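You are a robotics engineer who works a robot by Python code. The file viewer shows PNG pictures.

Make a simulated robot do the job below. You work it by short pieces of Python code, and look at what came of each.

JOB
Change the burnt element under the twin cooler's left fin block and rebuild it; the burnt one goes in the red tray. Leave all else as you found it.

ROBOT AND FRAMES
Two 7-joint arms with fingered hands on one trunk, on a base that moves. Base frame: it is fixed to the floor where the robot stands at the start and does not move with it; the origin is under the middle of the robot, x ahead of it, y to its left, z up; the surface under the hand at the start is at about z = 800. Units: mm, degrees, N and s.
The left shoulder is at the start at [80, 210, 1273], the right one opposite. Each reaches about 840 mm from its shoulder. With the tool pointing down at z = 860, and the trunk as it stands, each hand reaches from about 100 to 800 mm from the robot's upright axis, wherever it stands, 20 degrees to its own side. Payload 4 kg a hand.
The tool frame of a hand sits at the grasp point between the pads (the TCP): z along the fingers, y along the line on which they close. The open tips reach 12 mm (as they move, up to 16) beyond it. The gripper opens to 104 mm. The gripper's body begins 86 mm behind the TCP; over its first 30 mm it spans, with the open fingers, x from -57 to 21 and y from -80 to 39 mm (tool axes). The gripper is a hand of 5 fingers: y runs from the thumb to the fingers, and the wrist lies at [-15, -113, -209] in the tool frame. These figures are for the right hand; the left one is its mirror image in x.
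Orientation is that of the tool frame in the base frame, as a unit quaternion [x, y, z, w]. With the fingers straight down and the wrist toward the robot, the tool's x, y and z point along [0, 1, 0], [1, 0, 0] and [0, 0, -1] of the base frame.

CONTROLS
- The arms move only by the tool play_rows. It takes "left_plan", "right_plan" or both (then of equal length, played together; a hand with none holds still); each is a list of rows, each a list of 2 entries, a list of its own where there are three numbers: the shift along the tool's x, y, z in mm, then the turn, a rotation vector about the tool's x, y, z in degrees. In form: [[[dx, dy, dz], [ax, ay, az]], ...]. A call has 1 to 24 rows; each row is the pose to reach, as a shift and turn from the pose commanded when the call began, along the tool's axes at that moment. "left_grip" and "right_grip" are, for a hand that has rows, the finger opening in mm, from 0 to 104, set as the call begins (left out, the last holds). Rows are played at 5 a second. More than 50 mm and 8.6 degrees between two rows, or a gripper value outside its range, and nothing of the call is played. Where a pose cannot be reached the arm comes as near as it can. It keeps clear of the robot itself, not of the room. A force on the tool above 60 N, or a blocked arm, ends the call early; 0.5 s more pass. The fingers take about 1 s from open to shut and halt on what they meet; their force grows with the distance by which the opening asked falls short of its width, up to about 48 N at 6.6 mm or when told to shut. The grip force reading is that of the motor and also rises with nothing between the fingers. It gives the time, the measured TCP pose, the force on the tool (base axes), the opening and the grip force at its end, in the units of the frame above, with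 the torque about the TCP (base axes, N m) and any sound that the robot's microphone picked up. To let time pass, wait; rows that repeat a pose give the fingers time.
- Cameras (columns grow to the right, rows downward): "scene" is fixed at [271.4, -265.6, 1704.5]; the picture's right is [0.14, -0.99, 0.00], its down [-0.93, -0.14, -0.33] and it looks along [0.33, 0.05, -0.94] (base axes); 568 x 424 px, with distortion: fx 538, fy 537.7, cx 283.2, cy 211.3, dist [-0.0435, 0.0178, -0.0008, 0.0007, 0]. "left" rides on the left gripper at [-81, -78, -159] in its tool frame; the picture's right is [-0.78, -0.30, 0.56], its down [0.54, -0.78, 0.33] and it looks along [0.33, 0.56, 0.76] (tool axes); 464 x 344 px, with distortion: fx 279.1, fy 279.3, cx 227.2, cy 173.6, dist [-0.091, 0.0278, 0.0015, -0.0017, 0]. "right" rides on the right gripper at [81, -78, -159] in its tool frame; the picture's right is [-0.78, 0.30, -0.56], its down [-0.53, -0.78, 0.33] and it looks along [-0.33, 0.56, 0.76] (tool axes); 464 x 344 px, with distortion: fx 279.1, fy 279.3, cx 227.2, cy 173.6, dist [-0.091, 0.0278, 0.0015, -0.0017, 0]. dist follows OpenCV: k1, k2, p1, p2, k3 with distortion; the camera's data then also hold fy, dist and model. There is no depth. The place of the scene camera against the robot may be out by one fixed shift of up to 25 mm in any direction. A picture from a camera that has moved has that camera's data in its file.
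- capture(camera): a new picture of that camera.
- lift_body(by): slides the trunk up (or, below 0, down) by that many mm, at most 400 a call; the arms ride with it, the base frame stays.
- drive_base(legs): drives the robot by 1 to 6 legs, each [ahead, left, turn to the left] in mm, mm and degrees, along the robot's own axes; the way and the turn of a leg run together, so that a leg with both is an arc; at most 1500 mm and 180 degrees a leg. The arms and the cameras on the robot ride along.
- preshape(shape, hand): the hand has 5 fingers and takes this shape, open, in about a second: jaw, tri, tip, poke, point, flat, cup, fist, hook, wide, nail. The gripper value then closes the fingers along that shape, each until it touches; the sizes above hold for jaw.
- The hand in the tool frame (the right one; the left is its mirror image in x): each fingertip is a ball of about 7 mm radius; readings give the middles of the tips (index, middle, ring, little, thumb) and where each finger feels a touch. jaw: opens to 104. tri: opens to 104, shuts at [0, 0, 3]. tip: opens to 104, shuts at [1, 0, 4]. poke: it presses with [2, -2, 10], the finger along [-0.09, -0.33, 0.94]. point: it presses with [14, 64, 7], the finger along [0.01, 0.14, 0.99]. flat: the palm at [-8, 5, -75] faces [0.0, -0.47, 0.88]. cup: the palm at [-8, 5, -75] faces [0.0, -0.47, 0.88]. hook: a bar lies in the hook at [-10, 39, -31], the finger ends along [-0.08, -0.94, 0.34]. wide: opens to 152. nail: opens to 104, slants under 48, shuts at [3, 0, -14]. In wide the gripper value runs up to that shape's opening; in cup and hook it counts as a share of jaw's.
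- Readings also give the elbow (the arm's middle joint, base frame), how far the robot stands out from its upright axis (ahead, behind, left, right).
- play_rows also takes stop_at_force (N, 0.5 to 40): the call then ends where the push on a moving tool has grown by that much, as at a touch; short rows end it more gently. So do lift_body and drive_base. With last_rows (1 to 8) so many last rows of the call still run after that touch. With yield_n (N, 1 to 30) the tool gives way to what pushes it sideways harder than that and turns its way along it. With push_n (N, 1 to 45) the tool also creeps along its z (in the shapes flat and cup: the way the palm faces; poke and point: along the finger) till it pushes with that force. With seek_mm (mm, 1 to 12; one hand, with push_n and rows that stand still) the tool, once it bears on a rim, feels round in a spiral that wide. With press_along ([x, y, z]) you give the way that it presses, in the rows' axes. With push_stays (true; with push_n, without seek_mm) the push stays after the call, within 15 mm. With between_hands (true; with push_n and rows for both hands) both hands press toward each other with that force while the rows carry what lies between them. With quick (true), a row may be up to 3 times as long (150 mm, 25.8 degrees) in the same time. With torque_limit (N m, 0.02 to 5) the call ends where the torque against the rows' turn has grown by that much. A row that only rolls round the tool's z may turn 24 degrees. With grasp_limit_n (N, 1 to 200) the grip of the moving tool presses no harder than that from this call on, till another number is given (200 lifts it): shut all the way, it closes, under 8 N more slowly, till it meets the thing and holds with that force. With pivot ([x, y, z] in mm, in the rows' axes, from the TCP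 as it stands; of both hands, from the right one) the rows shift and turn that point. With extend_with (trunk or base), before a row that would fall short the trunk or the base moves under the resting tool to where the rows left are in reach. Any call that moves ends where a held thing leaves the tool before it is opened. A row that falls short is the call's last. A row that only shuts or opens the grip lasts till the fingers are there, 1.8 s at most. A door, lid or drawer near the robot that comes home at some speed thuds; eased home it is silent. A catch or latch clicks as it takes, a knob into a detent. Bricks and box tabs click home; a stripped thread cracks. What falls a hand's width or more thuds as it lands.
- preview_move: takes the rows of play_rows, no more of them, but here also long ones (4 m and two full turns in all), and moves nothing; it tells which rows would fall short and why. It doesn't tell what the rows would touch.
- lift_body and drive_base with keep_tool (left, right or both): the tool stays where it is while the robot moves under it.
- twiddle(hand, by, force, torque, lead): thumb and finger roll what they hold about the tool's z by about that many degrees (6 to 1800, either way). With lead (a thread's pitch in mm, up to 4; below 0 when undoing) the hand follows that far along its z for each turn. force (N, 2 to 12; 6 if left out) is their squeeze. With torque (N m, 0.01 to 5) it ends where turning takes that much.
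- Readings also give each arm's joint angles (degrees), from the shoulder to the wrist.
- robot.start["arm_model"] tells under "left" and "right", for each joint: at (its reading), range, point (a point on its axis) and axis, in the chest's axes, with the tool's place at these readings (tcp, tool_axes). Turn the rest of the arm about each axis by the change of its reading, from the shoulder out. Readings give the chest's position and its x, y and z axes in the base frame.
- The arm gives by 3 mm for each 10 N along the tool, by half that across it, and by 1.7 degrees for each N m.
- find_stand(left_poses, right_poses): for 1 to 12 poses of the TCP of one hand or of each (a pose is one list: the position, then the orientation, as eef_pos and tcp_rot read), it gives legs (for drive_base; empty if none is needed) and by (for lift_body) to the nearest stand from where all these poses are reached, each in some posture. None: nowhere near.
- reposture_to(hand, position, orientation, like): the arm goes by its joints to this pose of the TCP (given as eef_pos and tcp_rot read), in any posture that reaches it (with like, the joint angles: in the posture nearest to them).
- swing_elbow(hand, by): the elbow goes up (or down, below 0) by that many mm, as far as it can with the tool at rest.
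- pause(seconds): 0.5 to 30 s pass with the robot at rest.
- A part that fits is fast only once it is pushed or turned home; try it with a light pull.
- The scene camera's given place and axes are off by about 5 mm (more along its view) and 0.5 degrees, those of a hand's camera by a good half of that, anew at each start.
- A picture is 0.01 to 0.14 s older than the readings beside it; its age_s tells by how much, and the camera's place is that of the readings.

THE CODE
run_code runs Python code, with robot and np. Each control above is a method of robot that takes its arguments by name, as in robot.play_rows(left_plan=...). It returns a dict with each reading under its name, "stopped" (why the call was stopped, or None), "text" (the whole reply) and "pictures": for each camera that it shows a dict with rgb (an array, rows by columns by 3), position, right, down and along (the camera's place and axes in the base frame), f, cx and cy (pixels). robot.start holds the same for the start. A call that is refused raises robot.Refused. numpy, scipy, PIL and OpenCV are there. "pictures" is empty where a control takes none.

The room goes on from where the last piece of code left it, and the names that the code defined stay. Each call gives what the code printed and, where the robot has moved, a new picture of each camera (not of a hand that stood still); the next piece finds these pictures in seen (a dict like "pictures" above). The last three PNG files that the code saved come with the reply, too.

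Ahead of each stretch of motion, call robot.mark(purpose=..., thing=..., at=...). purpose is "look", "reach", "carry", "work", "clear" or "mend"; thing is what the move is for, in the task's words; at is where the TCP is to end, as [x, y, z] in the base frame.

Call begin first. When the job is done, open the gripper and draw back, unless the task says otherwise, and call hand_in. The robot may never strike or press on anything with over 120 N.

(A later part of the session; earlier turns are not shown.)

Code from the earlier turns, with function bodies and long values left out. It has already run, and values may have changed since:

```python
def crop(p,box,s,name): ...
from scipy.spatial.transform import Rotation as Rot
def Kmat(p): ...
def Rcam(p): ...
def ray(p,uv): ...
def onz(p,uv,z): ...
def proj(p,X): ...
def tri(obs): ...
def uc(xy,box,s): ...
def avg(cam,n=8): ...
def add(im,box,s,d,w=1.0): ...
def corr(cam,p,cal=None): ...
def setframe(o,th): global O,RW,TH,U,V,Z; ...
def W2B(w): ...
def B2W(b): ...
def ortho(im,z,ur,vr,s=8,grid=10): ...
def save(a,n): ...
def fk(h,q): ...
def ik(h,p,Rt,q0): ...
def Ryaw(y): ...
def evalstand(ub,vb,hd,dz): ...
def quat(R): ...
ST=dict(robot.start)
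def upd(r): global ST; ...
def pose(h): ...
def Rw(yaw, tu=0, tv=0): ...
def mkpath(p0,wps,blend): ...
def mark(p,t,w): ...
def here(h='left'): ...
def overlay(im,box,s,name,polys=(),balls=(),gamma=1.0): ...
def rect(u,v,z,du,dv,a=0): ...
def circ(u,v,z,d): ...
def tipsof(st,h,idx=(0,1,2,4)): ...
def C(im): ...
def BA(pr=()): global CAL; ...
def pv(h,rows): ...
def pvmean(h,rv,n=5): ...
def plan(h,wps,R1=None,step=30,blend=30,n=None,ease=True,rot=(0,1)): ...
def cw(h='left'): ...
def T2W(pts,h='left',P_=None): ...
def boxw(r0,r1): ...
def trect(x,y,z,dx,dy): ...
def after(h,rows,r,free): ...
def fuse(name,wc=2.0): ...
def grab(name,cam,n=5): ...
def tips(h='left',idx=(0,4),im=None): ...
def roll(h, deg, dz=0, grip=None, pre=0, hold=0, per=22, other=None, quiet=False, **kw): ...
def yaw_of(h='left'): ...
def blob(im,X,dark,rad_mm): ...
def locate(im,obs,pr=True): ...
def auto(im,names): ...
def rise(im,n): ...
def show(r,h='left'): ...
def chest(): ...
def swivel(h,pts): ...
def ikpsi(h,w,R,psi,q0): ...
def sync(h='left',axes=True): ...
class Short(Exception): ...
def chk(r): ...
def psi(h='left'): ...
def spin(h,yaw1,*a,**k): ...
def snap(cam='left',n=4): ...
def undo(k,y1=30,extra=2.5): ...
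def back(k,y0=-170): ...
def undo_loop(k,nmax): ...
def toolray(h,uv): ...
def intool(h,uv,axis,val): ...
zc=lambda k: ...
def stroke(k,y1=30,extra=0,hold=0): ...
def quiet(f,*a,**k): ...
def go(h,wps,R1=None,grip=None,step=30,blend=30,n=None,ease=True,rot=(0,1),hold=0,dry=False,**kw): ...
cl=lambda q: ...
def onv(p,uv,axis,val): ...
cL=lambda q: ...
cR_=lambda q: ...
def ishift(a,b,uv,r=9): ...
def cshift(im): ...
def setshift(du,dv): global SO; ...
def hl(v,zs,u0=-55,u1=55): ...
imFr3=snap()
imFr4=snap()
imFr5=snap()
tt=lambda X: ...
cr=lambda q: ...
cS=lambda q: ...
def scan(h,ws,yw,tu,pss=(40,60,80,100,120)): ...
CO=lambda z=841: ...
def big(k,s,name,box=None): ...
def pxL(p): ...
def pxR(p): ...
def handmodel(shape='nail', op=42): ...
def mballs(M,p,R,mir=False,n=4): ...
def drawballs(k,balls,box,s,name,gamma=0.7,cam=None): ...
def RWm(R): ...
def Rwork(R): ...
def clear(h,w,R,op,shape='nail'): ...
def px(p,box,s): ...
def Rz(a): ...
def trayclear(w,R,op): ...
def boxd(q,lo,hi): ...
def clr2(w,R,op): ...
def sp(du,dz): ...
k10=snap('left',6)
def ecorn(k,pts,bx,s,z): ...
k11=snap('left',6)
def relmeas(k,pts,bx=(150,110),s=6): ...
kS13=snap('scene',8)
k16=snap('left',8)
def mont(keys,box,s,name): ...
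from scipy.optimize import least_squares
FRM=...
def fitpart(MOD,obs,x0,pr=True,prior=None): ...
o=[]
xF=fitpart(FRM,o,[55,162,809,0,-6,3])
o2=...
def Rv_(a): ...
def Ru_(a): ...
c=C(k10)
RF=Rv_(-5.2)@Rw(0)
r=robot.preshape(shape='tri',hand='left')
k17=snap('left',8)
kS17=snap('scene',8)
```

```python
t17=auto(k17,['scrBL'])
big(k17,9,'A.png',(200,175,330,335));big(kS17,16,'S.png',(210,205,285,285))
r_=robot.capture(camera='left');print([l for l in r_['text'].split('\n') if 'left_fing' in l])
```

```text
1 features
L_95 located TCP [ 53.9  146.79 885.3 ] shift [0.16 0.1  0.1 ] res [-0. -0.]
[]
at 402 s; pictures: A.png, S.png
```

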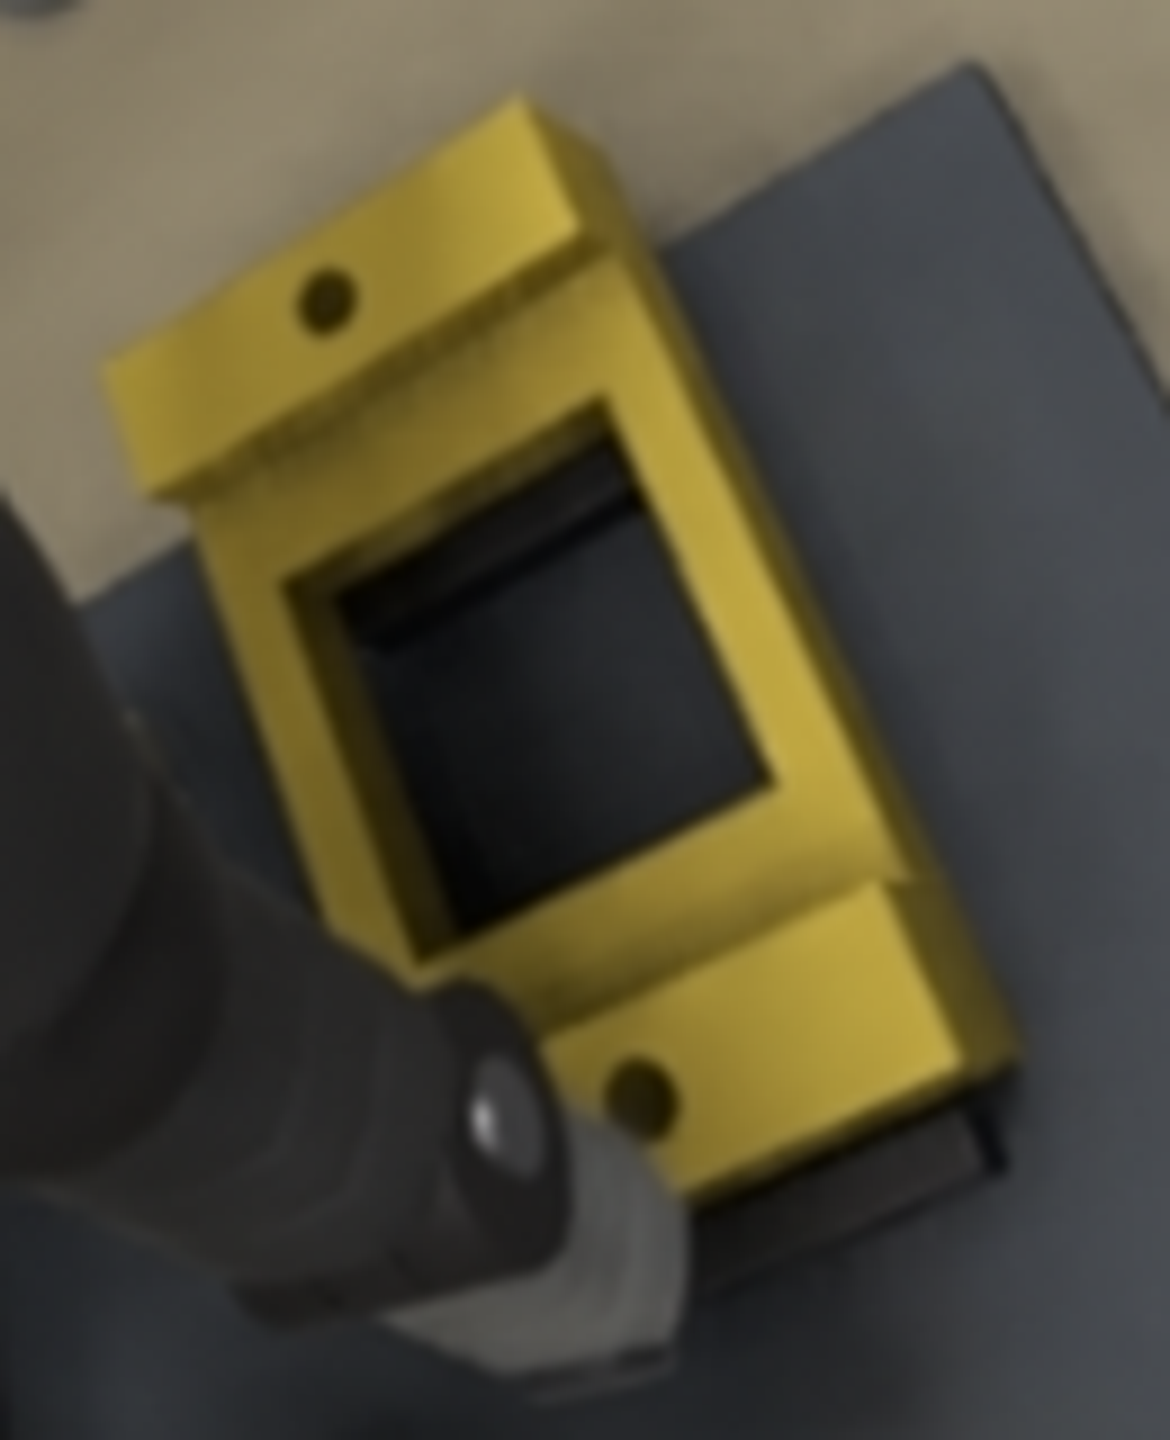

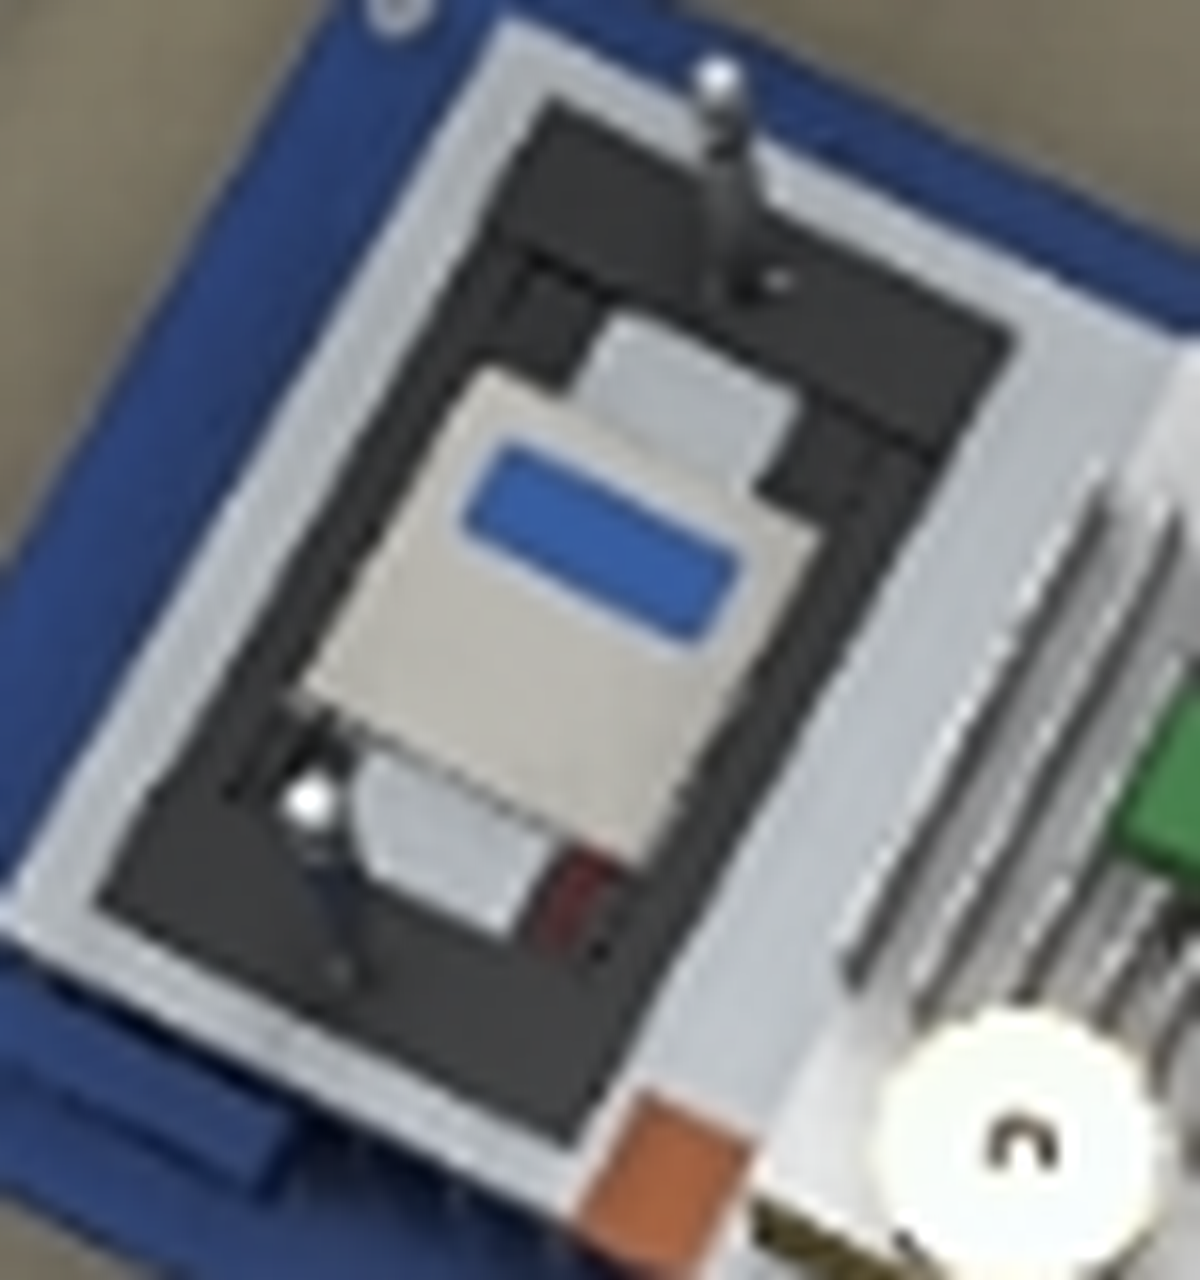

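```python
o17=[(k17,n,px(p,(200,175),9)) for n,p in {'hB':(328,302),'hF':(643,1100),'BL':(100,368),'BR':(520,90),'BRi':(581,226),'BLi':(150,495),'FR':(961,1062),'FRi':(878,880),'wBL':(279,583),'wBR':(607,390),'wFR':(778,785),'wFL':(416,968)}.items()]
def frm(p):
    L,Wd,H,Hm,wi,ui,hu=p
    return {'hF':(-hu,0,H),'hB':(hu,0,H),'BL':(L,Wd,H),'BR':(L,-Wd,H),'FL':(-L,Wd,H),'FR':(-L,-Wd,H),'BLi':(ui,Wd,H),'BRi':(ui,-Wd,H),'FLi':(-ui,Wd,H),'FRi':(-ui,-Wd,H),'wBL':(wi,wi,Hm),'wBR':(wi,-wi,Hm),'wFR':(-wi,-wi,Hm),'wFL':(-wi,wi,Hm),'FRb':(-L,-Wd,0)}
def ff(x):
    M=frm([x[6],x[7],19,x[8],x[9],x[10],x[11]]);Rr=Rot.from_rotvec(np.radians(x[3:6]))
    return np.concatenate([proj(C(k),W2B(x[:3]+Rr.apply(M[n])))[0]-uv for k,n,uv in o+o17])
s=least_squares(ff,np.r_[xF,49.3,28,12,21,33,41],loss='soft_l1',f_scale=0.7);print(np.round(s.x,2),np.round(s.fun,1))
FRM=frm([s.x[6],s.x[7],19,s.x[8],s.x[9],s.x[10],s.x[11]])
x17=fitpart(FRM,o17,s.x[:6],prior=[5,5,.3,.3,.3,3])
Rr=Rot.from_rotvec(np.radians(x17[3:]))
print('front top',x17[:3]+Rr.apply((-s.x[6],-16.5,19)),'back top',x17[:3]+Rr.apply((s.x[6],-16.5,19)))
```

```text
[ 58.2  163.1  810.74  -0.01  -7.05   0.04  49.11  28.16  10.65  20.5   33.19  40.93] [ 0.2 -0.4  0.3 -0.1  0.2  0.   0.2 -0.1  0.4 -0.  -0.2 -0.5  0.3 -0.1  0.2 -0.3 -0.  -0.4  0.2 -0.1  0.2 -0.2  0.  -0.2  0.2  0.1  0.3  0.2  0.2 -0.4  0.2 -0.6  0.1 -0.3 -0.   0.2  0.   0.2 -0.1
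 -0.1  0.5 -0.1  0.1  0.2  0.4  0.  -0.1  0.1 -0.5  0.2 -0.3 -0.1  0.   0.6 -0.   0.1 -1.   0.3  0.2  0.5  0.1  0.1  0.   0.1 -0.4  0.4 -0.1  0.   0.   0. ]
pose [ 58.28 162.87 810.7   -0.22  -6.93   0.06] res [ 0.1 -0.1 -0.4 -0.1 -0.1 -0.2  0.1  0.4  0.1 -0.1 -0.8  0.2  0.2  0.2  0.2 -0.1  0.2 -0.1 -0.2  0.2  0.1 -0.2  0.2 -0.2  0.  -0.  -0.  -0.2  0.1  0. ]
front top [  7.24677625 146.37898698 823.70249426] back top [104.75307676 146.51112487 835.54566783]
at 402 s; pictures: none, as the robot has not moved
```

```python
r=go('left',[(55.8,146.5,845)],grip=104,n=6)
print(ST['left_fingertips'],ST['left_finger_gap'])
k18=snap('left',6);t18=auto(k18,['scrBL'])
print([np.round(B2W(t[0]),1) for t in tips('left',(0,1,4),k18)])
mont([k18,imFr5],(130,90,350,344),3.5,'A.png')
```

```text
left W [ 55.3 148.3 846.1] yaw -0.1 tilt [ 5.2 -0.1] F [ 0.1 -0.1  0.3]  T [ 0.02 -0.03 -0.01] gap 101.0 gf 0.0 t 403.2
   meas-cmd [-0.47  1.77  1.1 ] [-0.05  0.02 -0.09] cmd [ 55.8 146.5 845. ]
[[-9.0, 57.6, 3.3], [8.8, 58.3, 4.4], [26.0, -6.5, -54.8], [36.2, -8.3, -62.2], [-0.3, -58.6, 2.3]] 101.0
1 features
L_97 located TCP [ 56.18 147.41 845.81] shift [0.35 0.37 0.28] res [-0.1 -0. ]
[array([113.5, 138. , 847.5]), array([114.3, 155.8, 846.5]), array([ -2.3, 146.8, 837.9])]
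at 403 s; pictures: scene, left, A.png
```

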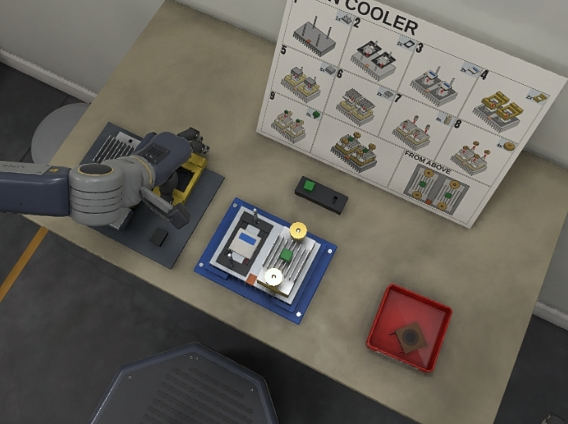

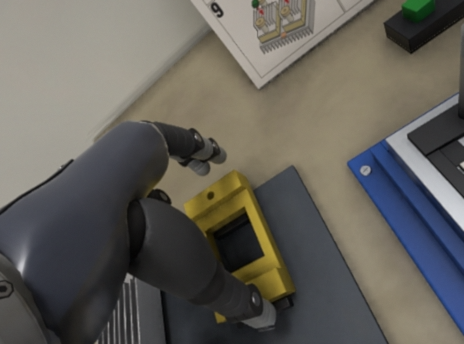

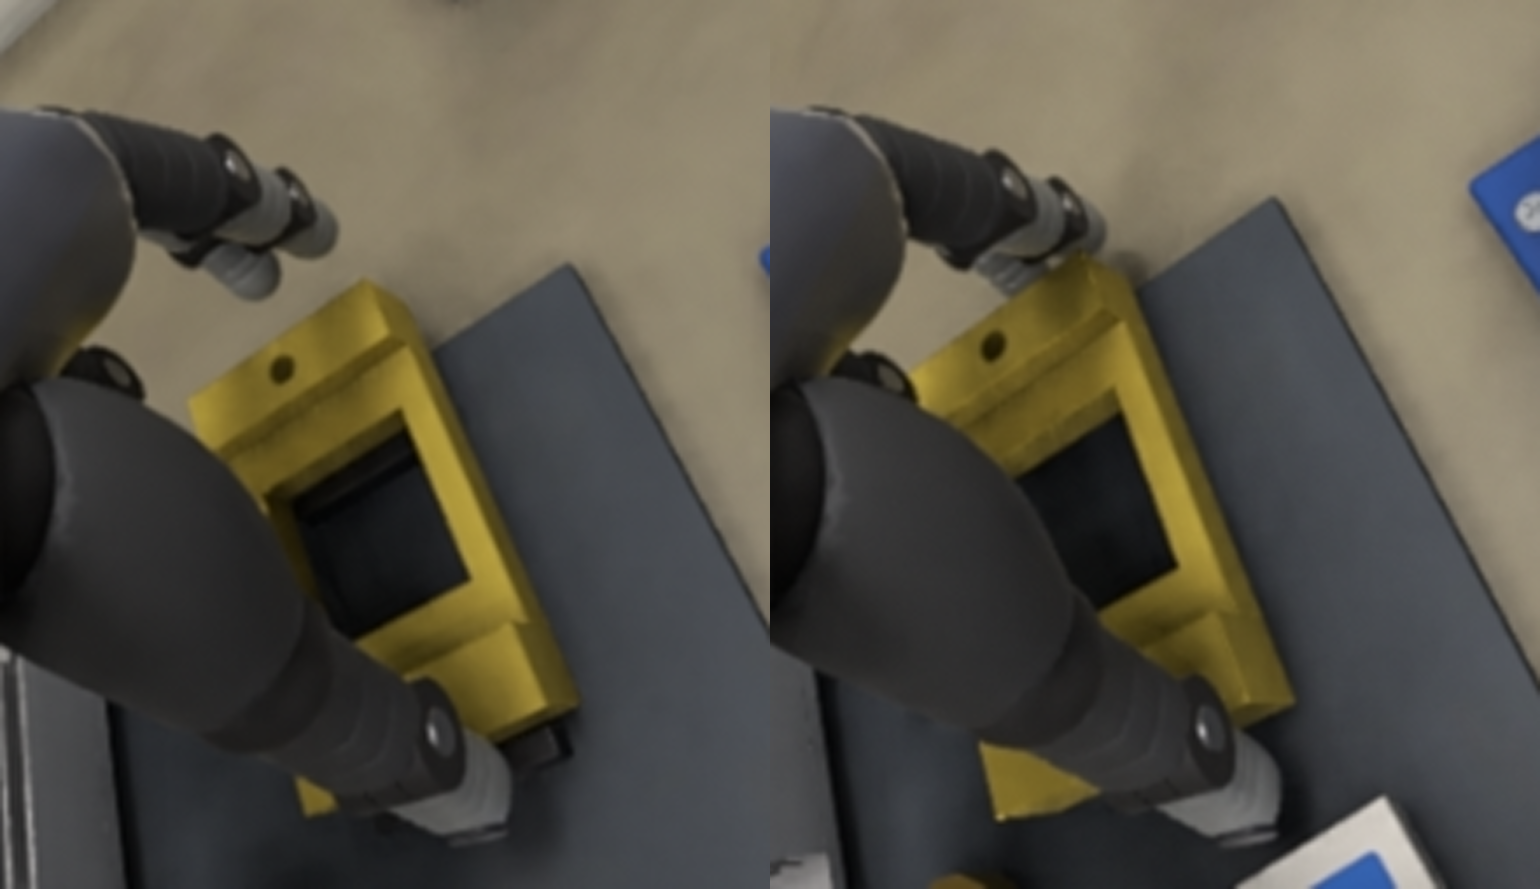

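```python
r=go('left',[(56.4,145.8,827.3)],n=5,ease=False,stop_at_force=2.5)
if r['stopped'] is None:
    mark('work','yellow frame: grip its ends',(56.4,145.8,827.3))
    r=robot.play_rows(left_plan=[[[0,0,0],[0,0,0]]]*3,left_grip=60,grasp_limit_n=10);upd(r);show(r)
print(ST['left_fingertips'])
k19=snap('left',6);mont([k19,imFr4],(130,90,350,344),3.5,'A.png')
```

```text
left W [ 56.8 146.2 828. ] yaw -0.1 tilt [5.1 0. ] F [ 0.3 -0.1  0.5]  T [-0.    0.03  0.03] gap 101.0 gf 0.0 t 404.6
   meas-cmd [0.36 0.42 0.7 ] [ 0.02  0.11 -0.09] cmd [ 56.4 145.8 827.3]
left W [ 56.5 146.  828.4] yaw -0.1 tilt [5.1 0. ] F [ 0.1 -0.1  0.4] Fm [-0.1  0.1  0.6] T [-0.    0.01 -0.01] gap 89.6 gf 10.0 t 406.1
   | left_touch: [[-9.5, 47.7, 2.6], [9.3, 47.3, 4.4], -, -, [0.4, -52.2, -1.2]]
[[-9.1, 51.6, 3.3], [8.4, 53.2, 4.6], [25.0, -7.2, -61.8], [35.5, -8.9, -68.2], [-0.4, -56.2, 2.4]]
at 406 s; pictures: scene, left, A.png
```

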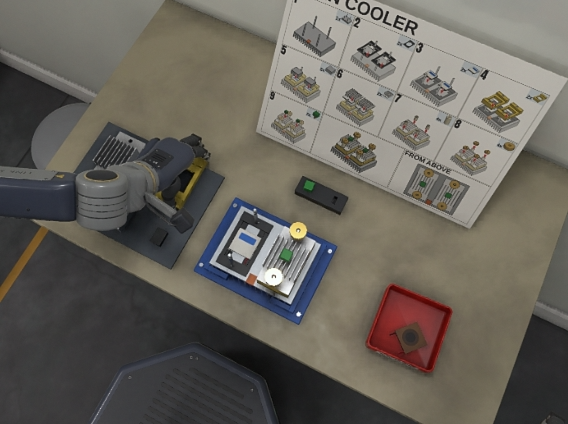

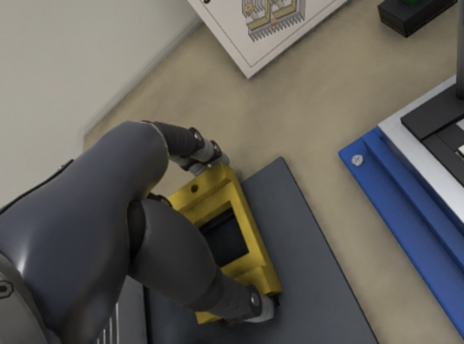

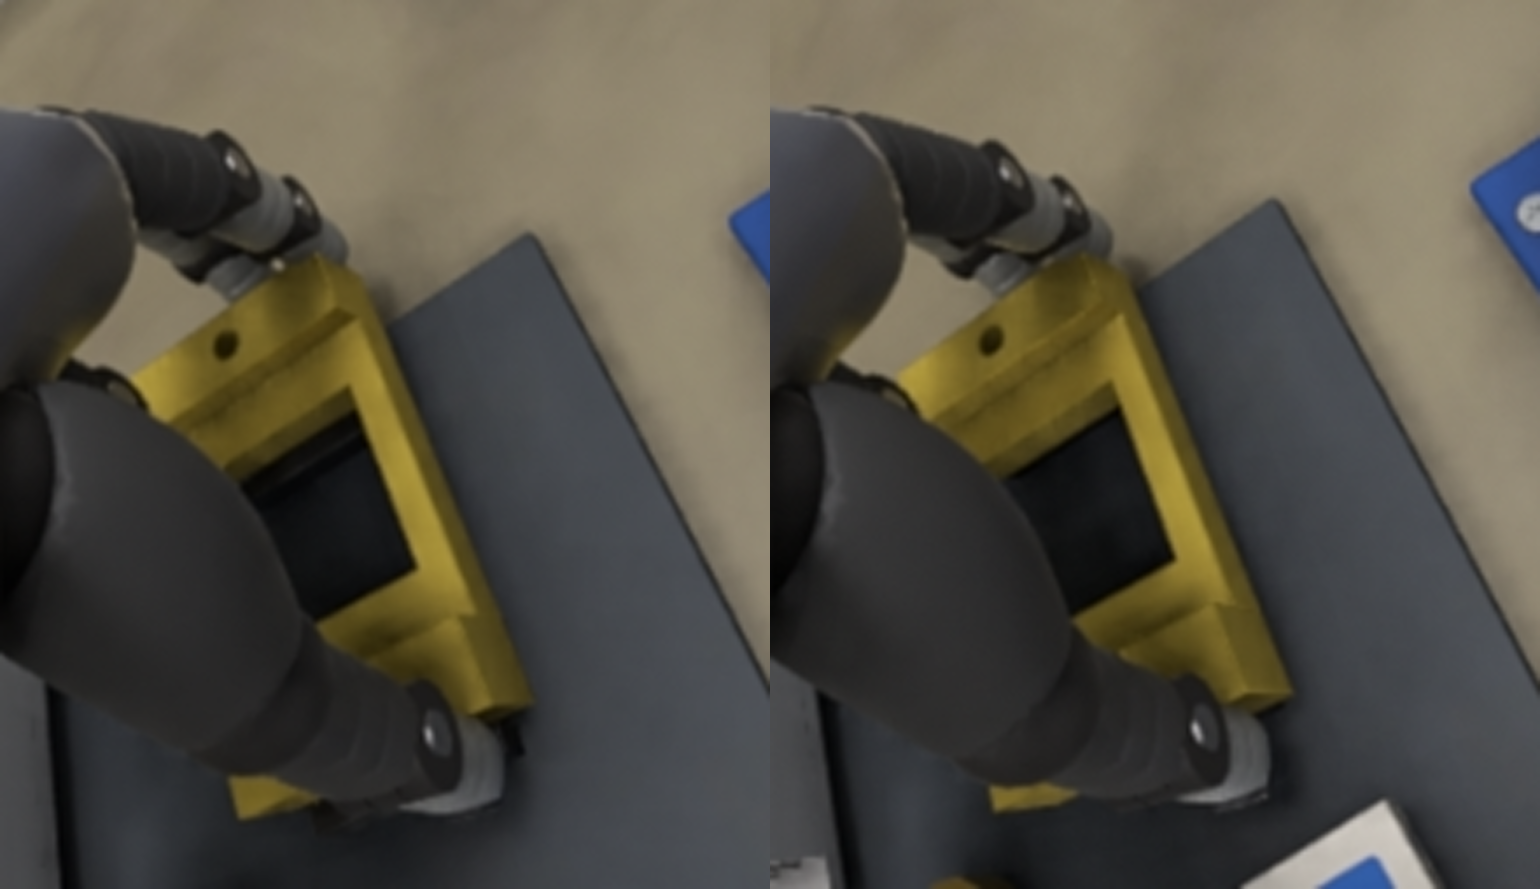

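```python
sync('left');w=cw('left')
mark('carry','yellow frame',(0,-16.5,857))
RF2=Rv_(1.7)@Rw(0)
r=go('left',[(w[0]+0.5,w[1],w[2]+10),(w[0]-2,w[1],w[2]+40)],R1=RF2,n=7,blend=5,rot=(0.35,1))
k20=snap('left',6);mont([k20,k19],(130,90,350,344),3.5,'A.png');kS20=snap('scene',6)
```

```text
sync left [ 56.73 146.03 827.01] yaw -0.02 tilt [5.3 0. ] vs tracked [ 0.33  0.23 -0.29] vs meas [ 0.23 -0.01 -1.39]
left W [ 55.5 145.3 867.8] yaw -0.3 tilt [-1.6 -0. ] F [ 0.1 -0.1  0.4]  T [-0.01 -0.03 -0.03] gap 89.6 gf 9.9 t 407.8
   | left_touch: [[-9.6, 48.5, 2.4], [9.0, 48.3, 3.2], -, -, [-0.2, -49.5, -0.9]]
   meas-cmd [ 0.76 -0.76  0.79] [-0.01 -0.14 -0.31] cmd [ 54.7 146.  867. ]
at 408 s; pictures: scene, left, A.png
```

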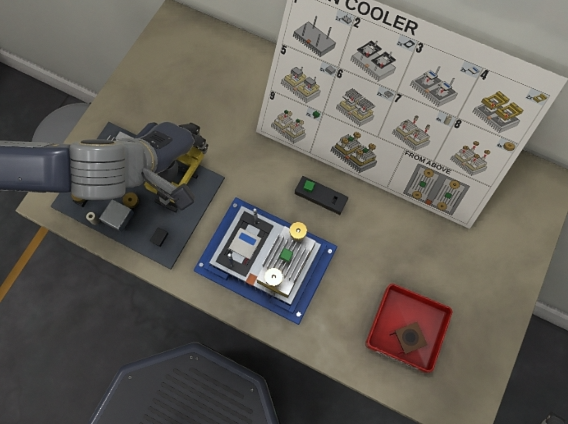

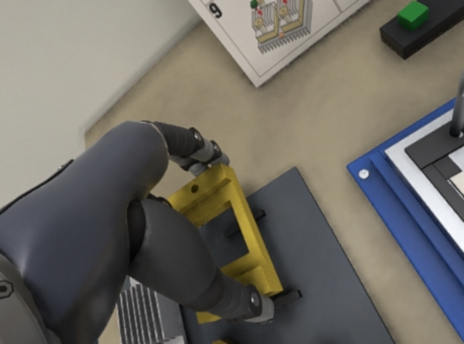

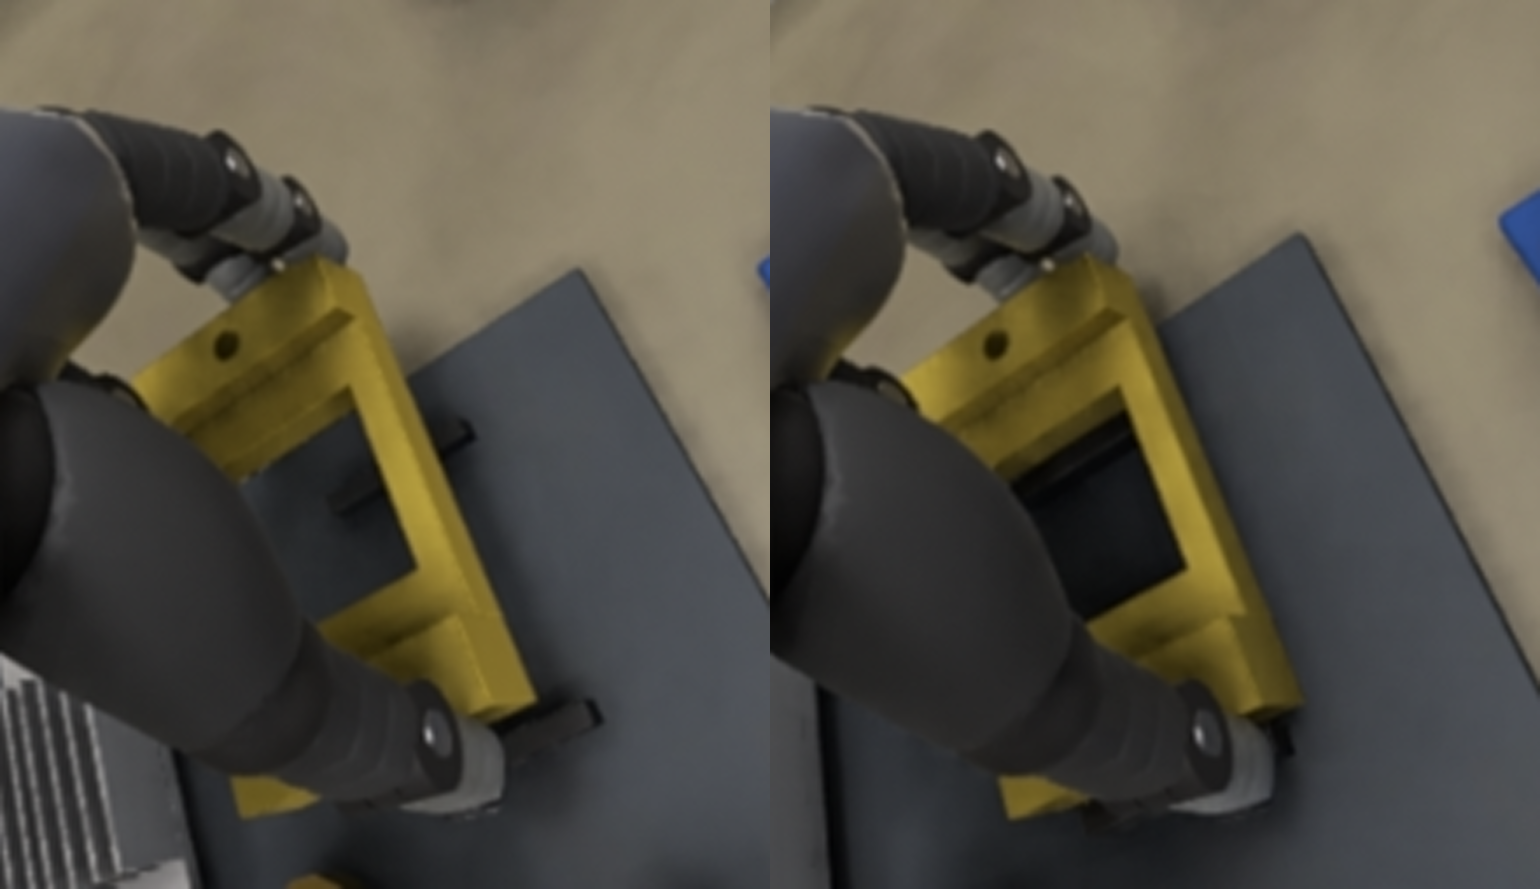

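```python
big(k19,8,'A.png',(160,150,300,330));big(k20,8,'B.png',(160,150,300,330));big(imFr4,8,'C.png',(160,150,300,330))
t19=auto(k19,['scrBL']);t20=auto(k20,['scrBL'])
```

```text
1 features
L_98 located TCP [ 56.63 145.92 827.35] shift [-0.06  0.31  0.  ] res [-0.  0.]
1 features
L_99 located TCP [ 55.15 146.17 867.17] shift [0.17 0.42 0.14] res [-0.  0.]
at 408 s; pictures: A.png, B.png, C.png
```

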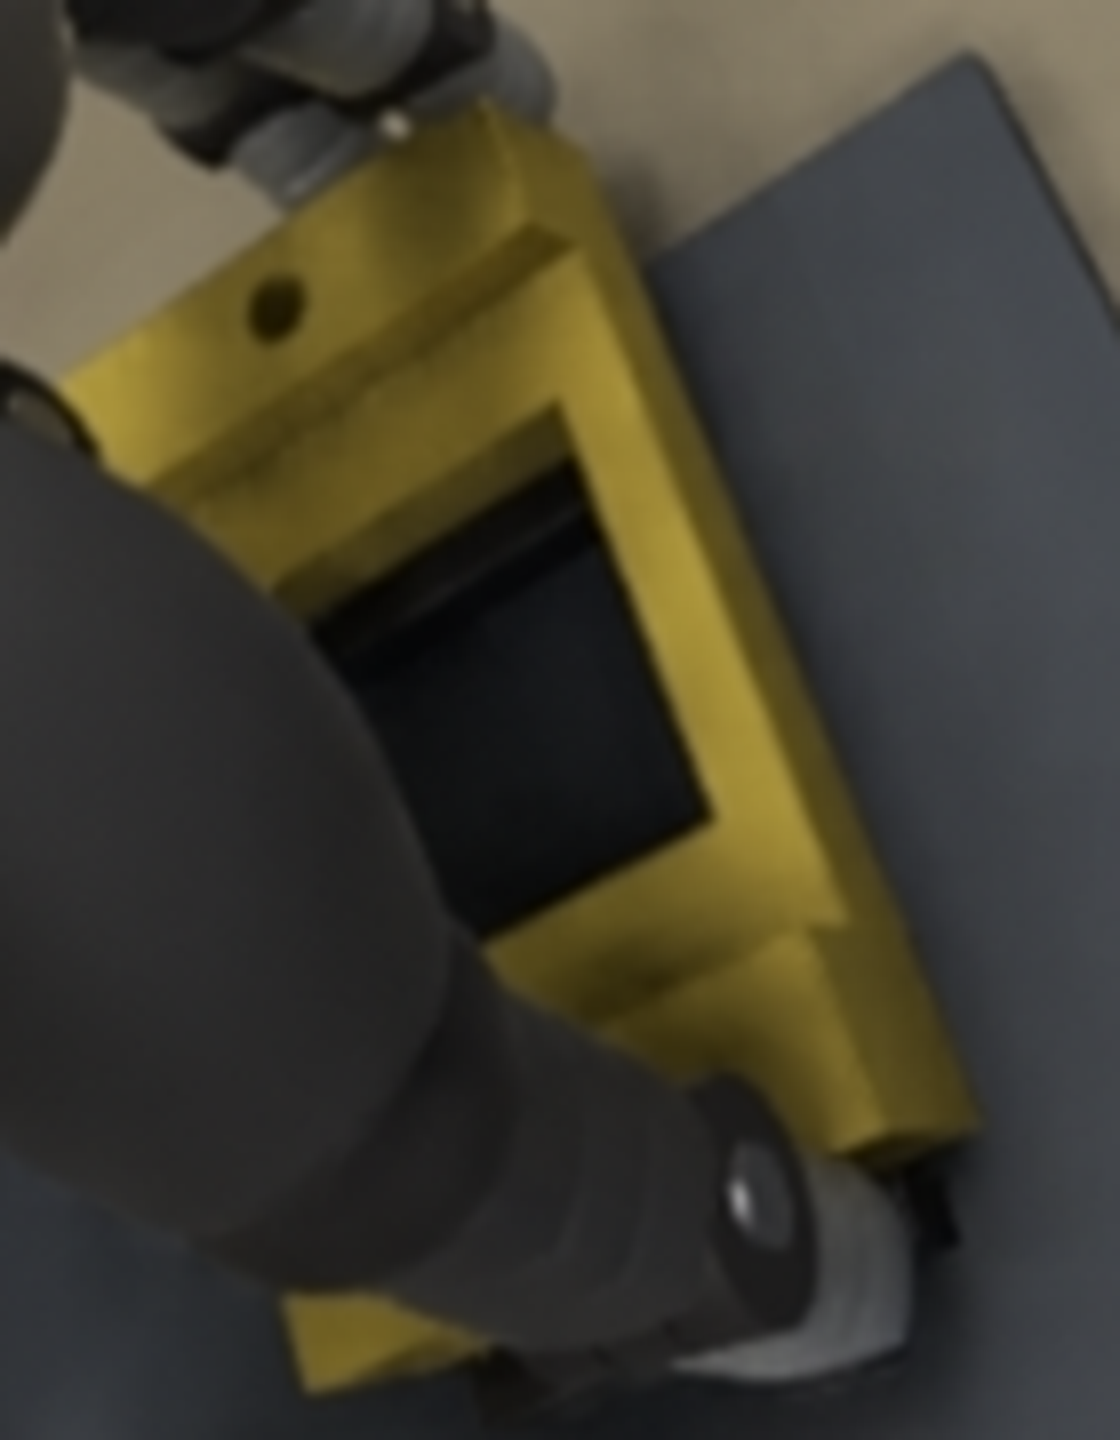

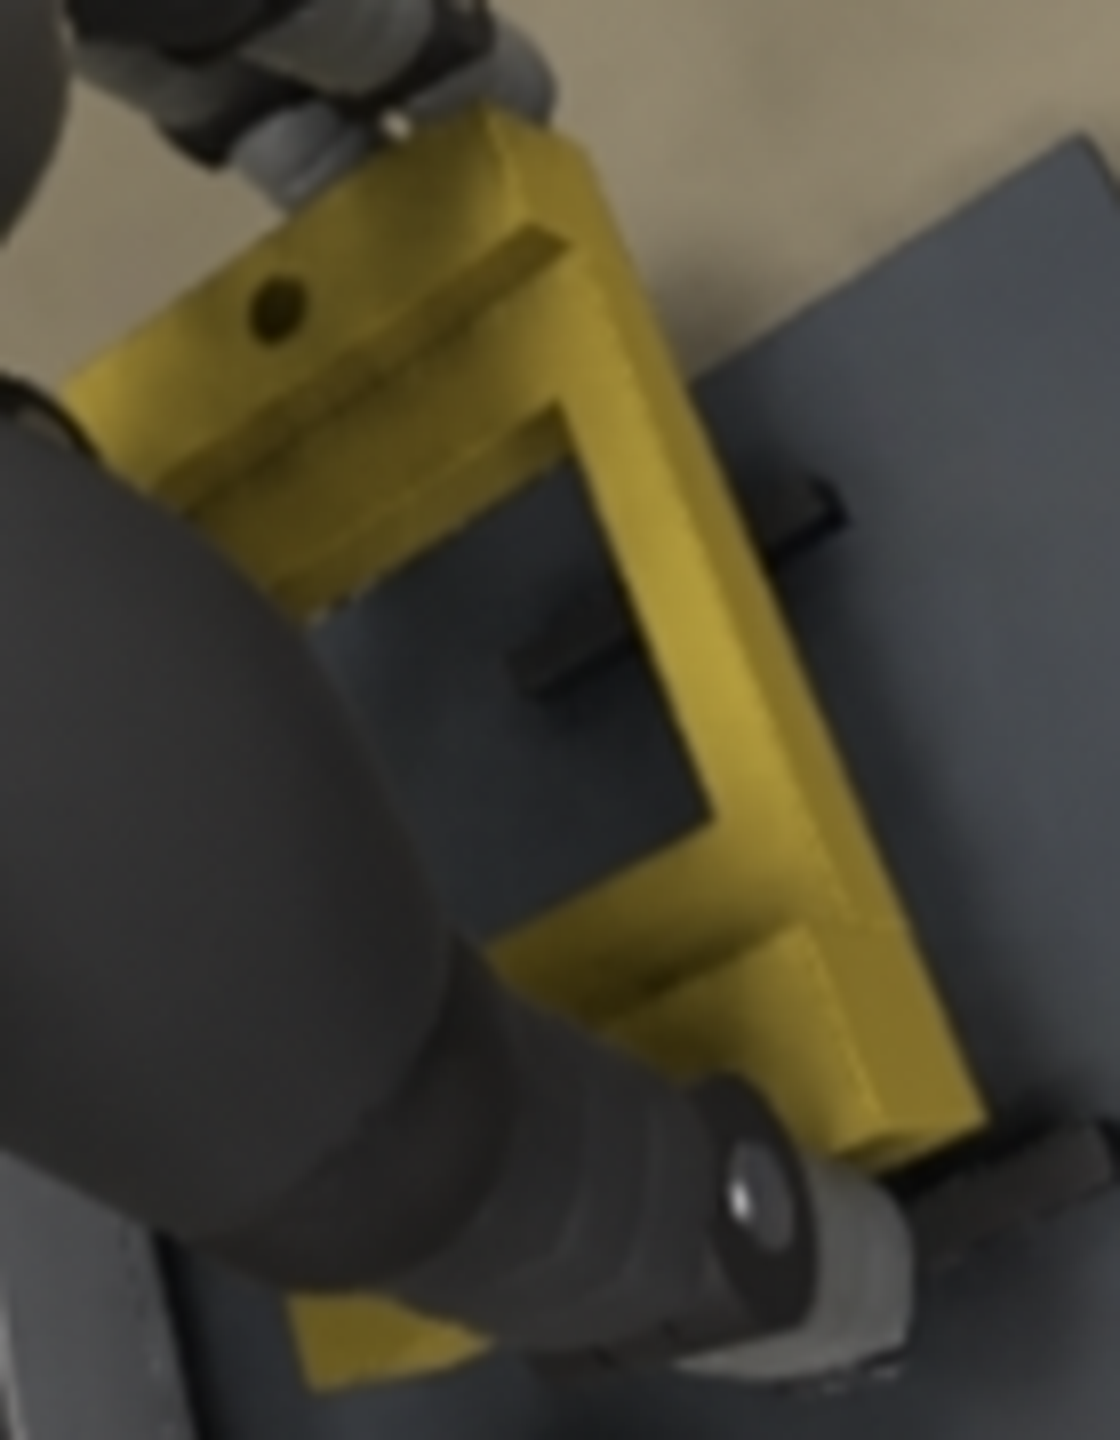

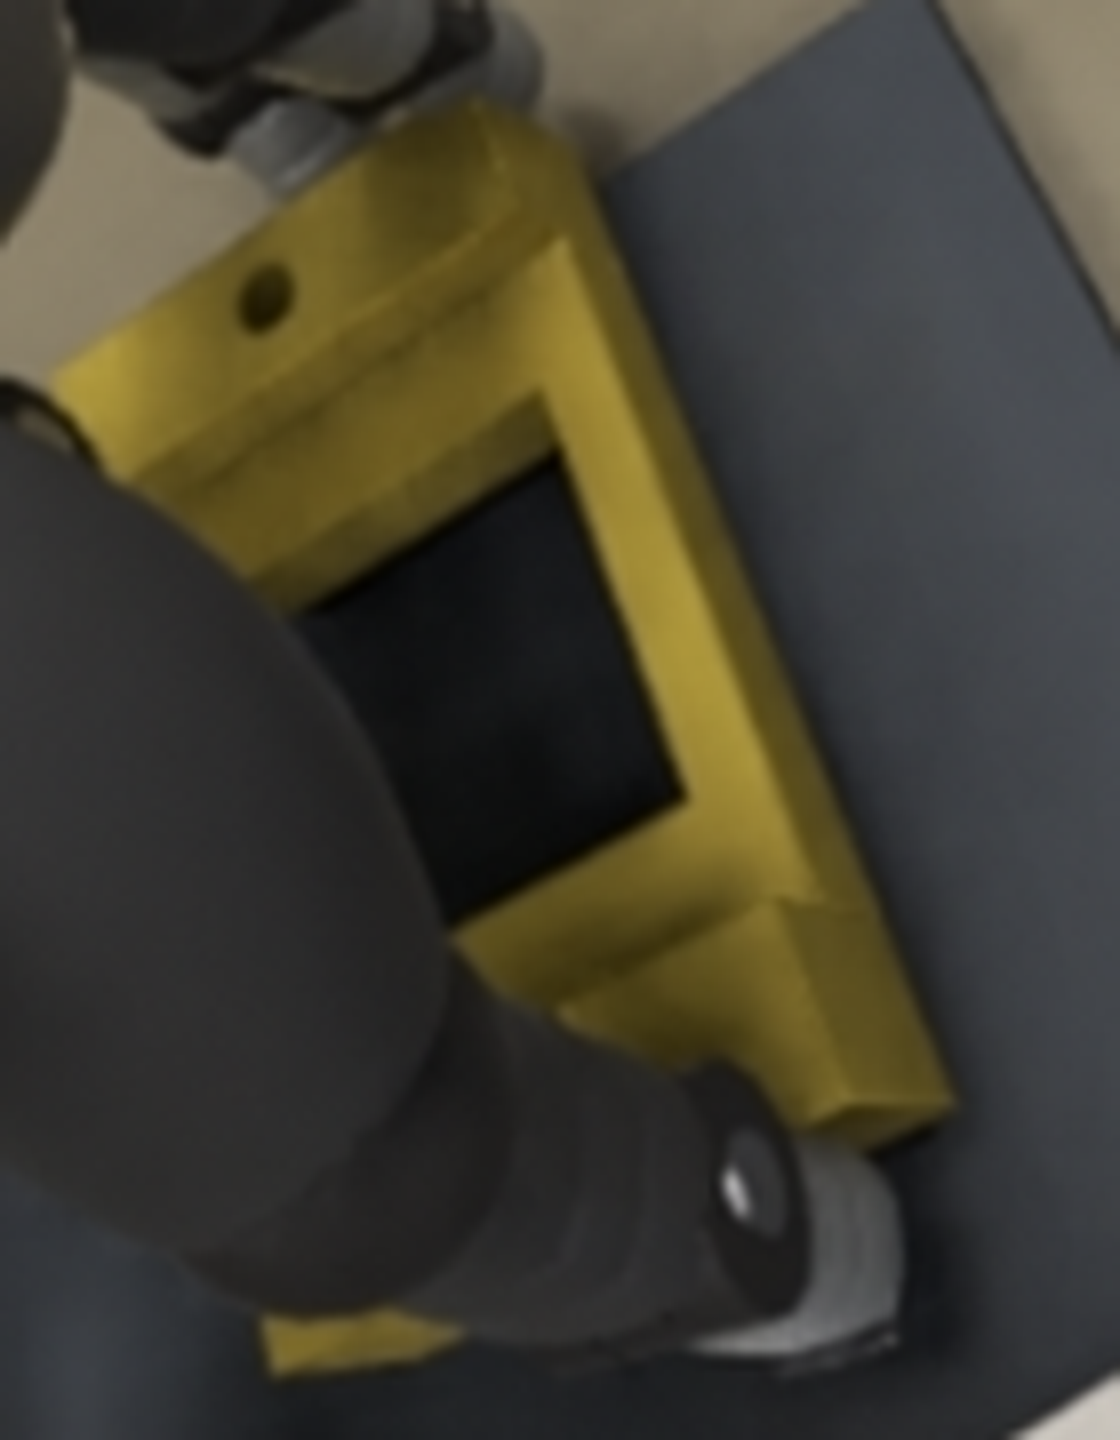

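```python
FRM['BRb']=(49.11,-28.16,0);FRM['FRm']=(-33.19,-28.16,10.65);FRM['BRm']=(33.19,-28.16,10.65);FRM['wBRb']=(20.5,-20.5,0)
bx=(160,150)
def ob(k,d,bx,s): return [(k,n,px(p,bx,s)) for n,p in d.items()]
o19=ob(k19,{'hB':(277,308),'BR':(484,97),'BRi':(530,224),'BRm':(579,243),'wBR':(560,400),'wFR':(716,819),'FRi':(803,926),'FRm':(848,922),'FR':(881,1132),'FRb':(984,1122),'FL':(307,1393),'BRb':(586,152),'wBRb':(574,455)},bx,8)
o20=ob(k20,{'hB':(279,310),'BR':(486,99),'BRi':(532,225),'BRm':(577,243),'wBR':(561,401),'wFR':(717,819),'FRi':(806,923),'FRm':(851,920),'FR':(885,1129),'FRb':(990,1119),'FL':(313,1393),'BRb':(588,152),'wBRb':(574,455)},bx,8)
o4=ob(imFr4,{'hB':(267,298),'BR':(476,97),'BRi':(520,212),'BRm':(564,235),'wBR':(543,386),'wFR':(690,799),'FRi':(774,899),'FRm':(820,896),'FR':(848,1104),'FRb':(957,1107),'FL':(273,1376),'BRb':(577,150),'wBRb':(558,452)},bx,8)
t4_=auto(imFr4,['scrBL'])
x19=fitpart(FRM,o19,x17);x20=fitpart(FRM,o20,[55,163,850,0,0,0]);x4=fitpart(FRM,o4,[48,162,812,0,0,0])
x19p=fitpart(FRM,o19,x17,prior=[3,3,.2,.2,.2,3]);x4p=fitpart(FRM,o4,[48,162,812.1,0,0,0],prior=[3,3,.2,.2,.2,3])
print('rel20',x20[:3]-t20,'rel4',x4[:3]-t4_,'rel4p',x4p[:3]-t4_,'rel19p',Rot.from_euler('y',6.9,degrees=True).apply(x19p[:3]-t19))
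```

```text
1 features
L_54 located TCP [ 49.05 145.13 827.99] shift [ 0.78 -0.18  0.43] res [-0.  -0.1]
pose [ 58.41 163.77 810.05   0.5   -7.19  -0.36] res [ 0.2  0.5 -0.7 -1.1  0.1 -0.1  0.   0.8 -0.2  0.5 -0.1  0.2 -0.  -0.4  0.2  0.7  0.3 -0.2 -0.2  0.  -0.3 -0.2 -0.3  0.1  5.4 -3.1]
pose [ 54.89 163.91 849.46   0.26  -0.46  -0.17] res [ 0.2  0.5 -0.9 -1.2 -0.1 -0.2  0.4  0.9 -0.2  0.4  0.1  0.  -0.1 -0.3  0.2  0.7  0.2 -0.2 -0.5  0.1 -0.2 -0.2 -0.4  0.2  5.7 -3.1]
pose [ 50.63 163.84 811.82   1.02   0.12   0.16] res [ 0.2  0.4 -0.9 -2.1 -0.3 -0.2  0.3  0.7 -0.   0.8  0.1  0.3 -0.1 -0.4  0.3  1.2  0.3 -0.2 -0.3 -0.  -0.4 -0.3 -0.3  0.2  5.6 -3.7]
pose [ 58.06 163.33 810.49  -0.05  -6.89  -0.3 ] res [ 0.3  0.4 -0.8 -1.3 -0.  -0.3  0.   0.6 -0.2  0.4 -0.1  0.2 -0.2 -0.4  0.2  0.7  0.1 -0.1  0.   0.2 -0.2  0.1 -0.1 -0.1  5.6 -3.3 -0.   0.  -0.3  0.3  0.  -0. ]
pose [ 50.45 163.48 811.99   0.28   0.18   0.15] res [ 0.3  0.5 -1.1 -2.2 -0.5 -0.3  0.2  0.5 -0.1  0.6  0.1  0.3 -0.3 -0.3  0.3  1.2  0.1 -0.1 -0.1  0.  -0.1 -0.2 -0.2 -0.1  5.8 -3.9  0.2  0.1 -0.2  0.4  0.3  0. ]
rel20 [ -0.2565565   17.74150452 -17.71109291] rel4 [  1.57392452  18.7095736  -16.17236661] rel4p [  1.40195708  18.34778095 -15.99958301] rel19p [ -0.61192357  17.4092575  -16.91244059]
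at 408 s; pictures: none, as the robot has not moved
```

```python
RF2=Rv_(2.0)@Rw(0)
r=go('left',[(45,120,935),(3,0,938),(1.1,-16.9,924)],R1=RF2,n=13,blend=20)
sync('left')
k21=snap('left',8);big(k21,5,'A.png',(140,130,420,344));kS21=snap('scene',8);big(kS21,10,'S.png',(190,180,310,300))
```

```text
left W [  1.1 -17.8 924. ] yaw -0.2 tilt [-2.  0.] F [-0.6 -1.  -0.2]  T [-0.01 -0.   -0.01] gap 90.2 gf 9.8 t 410.6
   | left_touch: [[-8.8, 46.0, 1.6], [8.6, 47.5, 4.0], -, -, [-0.1, -51.0, -1.8]]
   meas-cmd [-0.02 -0.89  0.  ] [ 0.   -0.03 -0.15] cmd [  1.1 -16.9 924. ]
sync left [  1.11 -17.06 924.  ] yaw 0.02 tilt [-2.  0.] vs tracked [ 0.01 -0.16 -0.  ] vs meas [ 0.02  0.73 -0.  ]
at 411 s; pictures: scene, left, A.png, S.png
```

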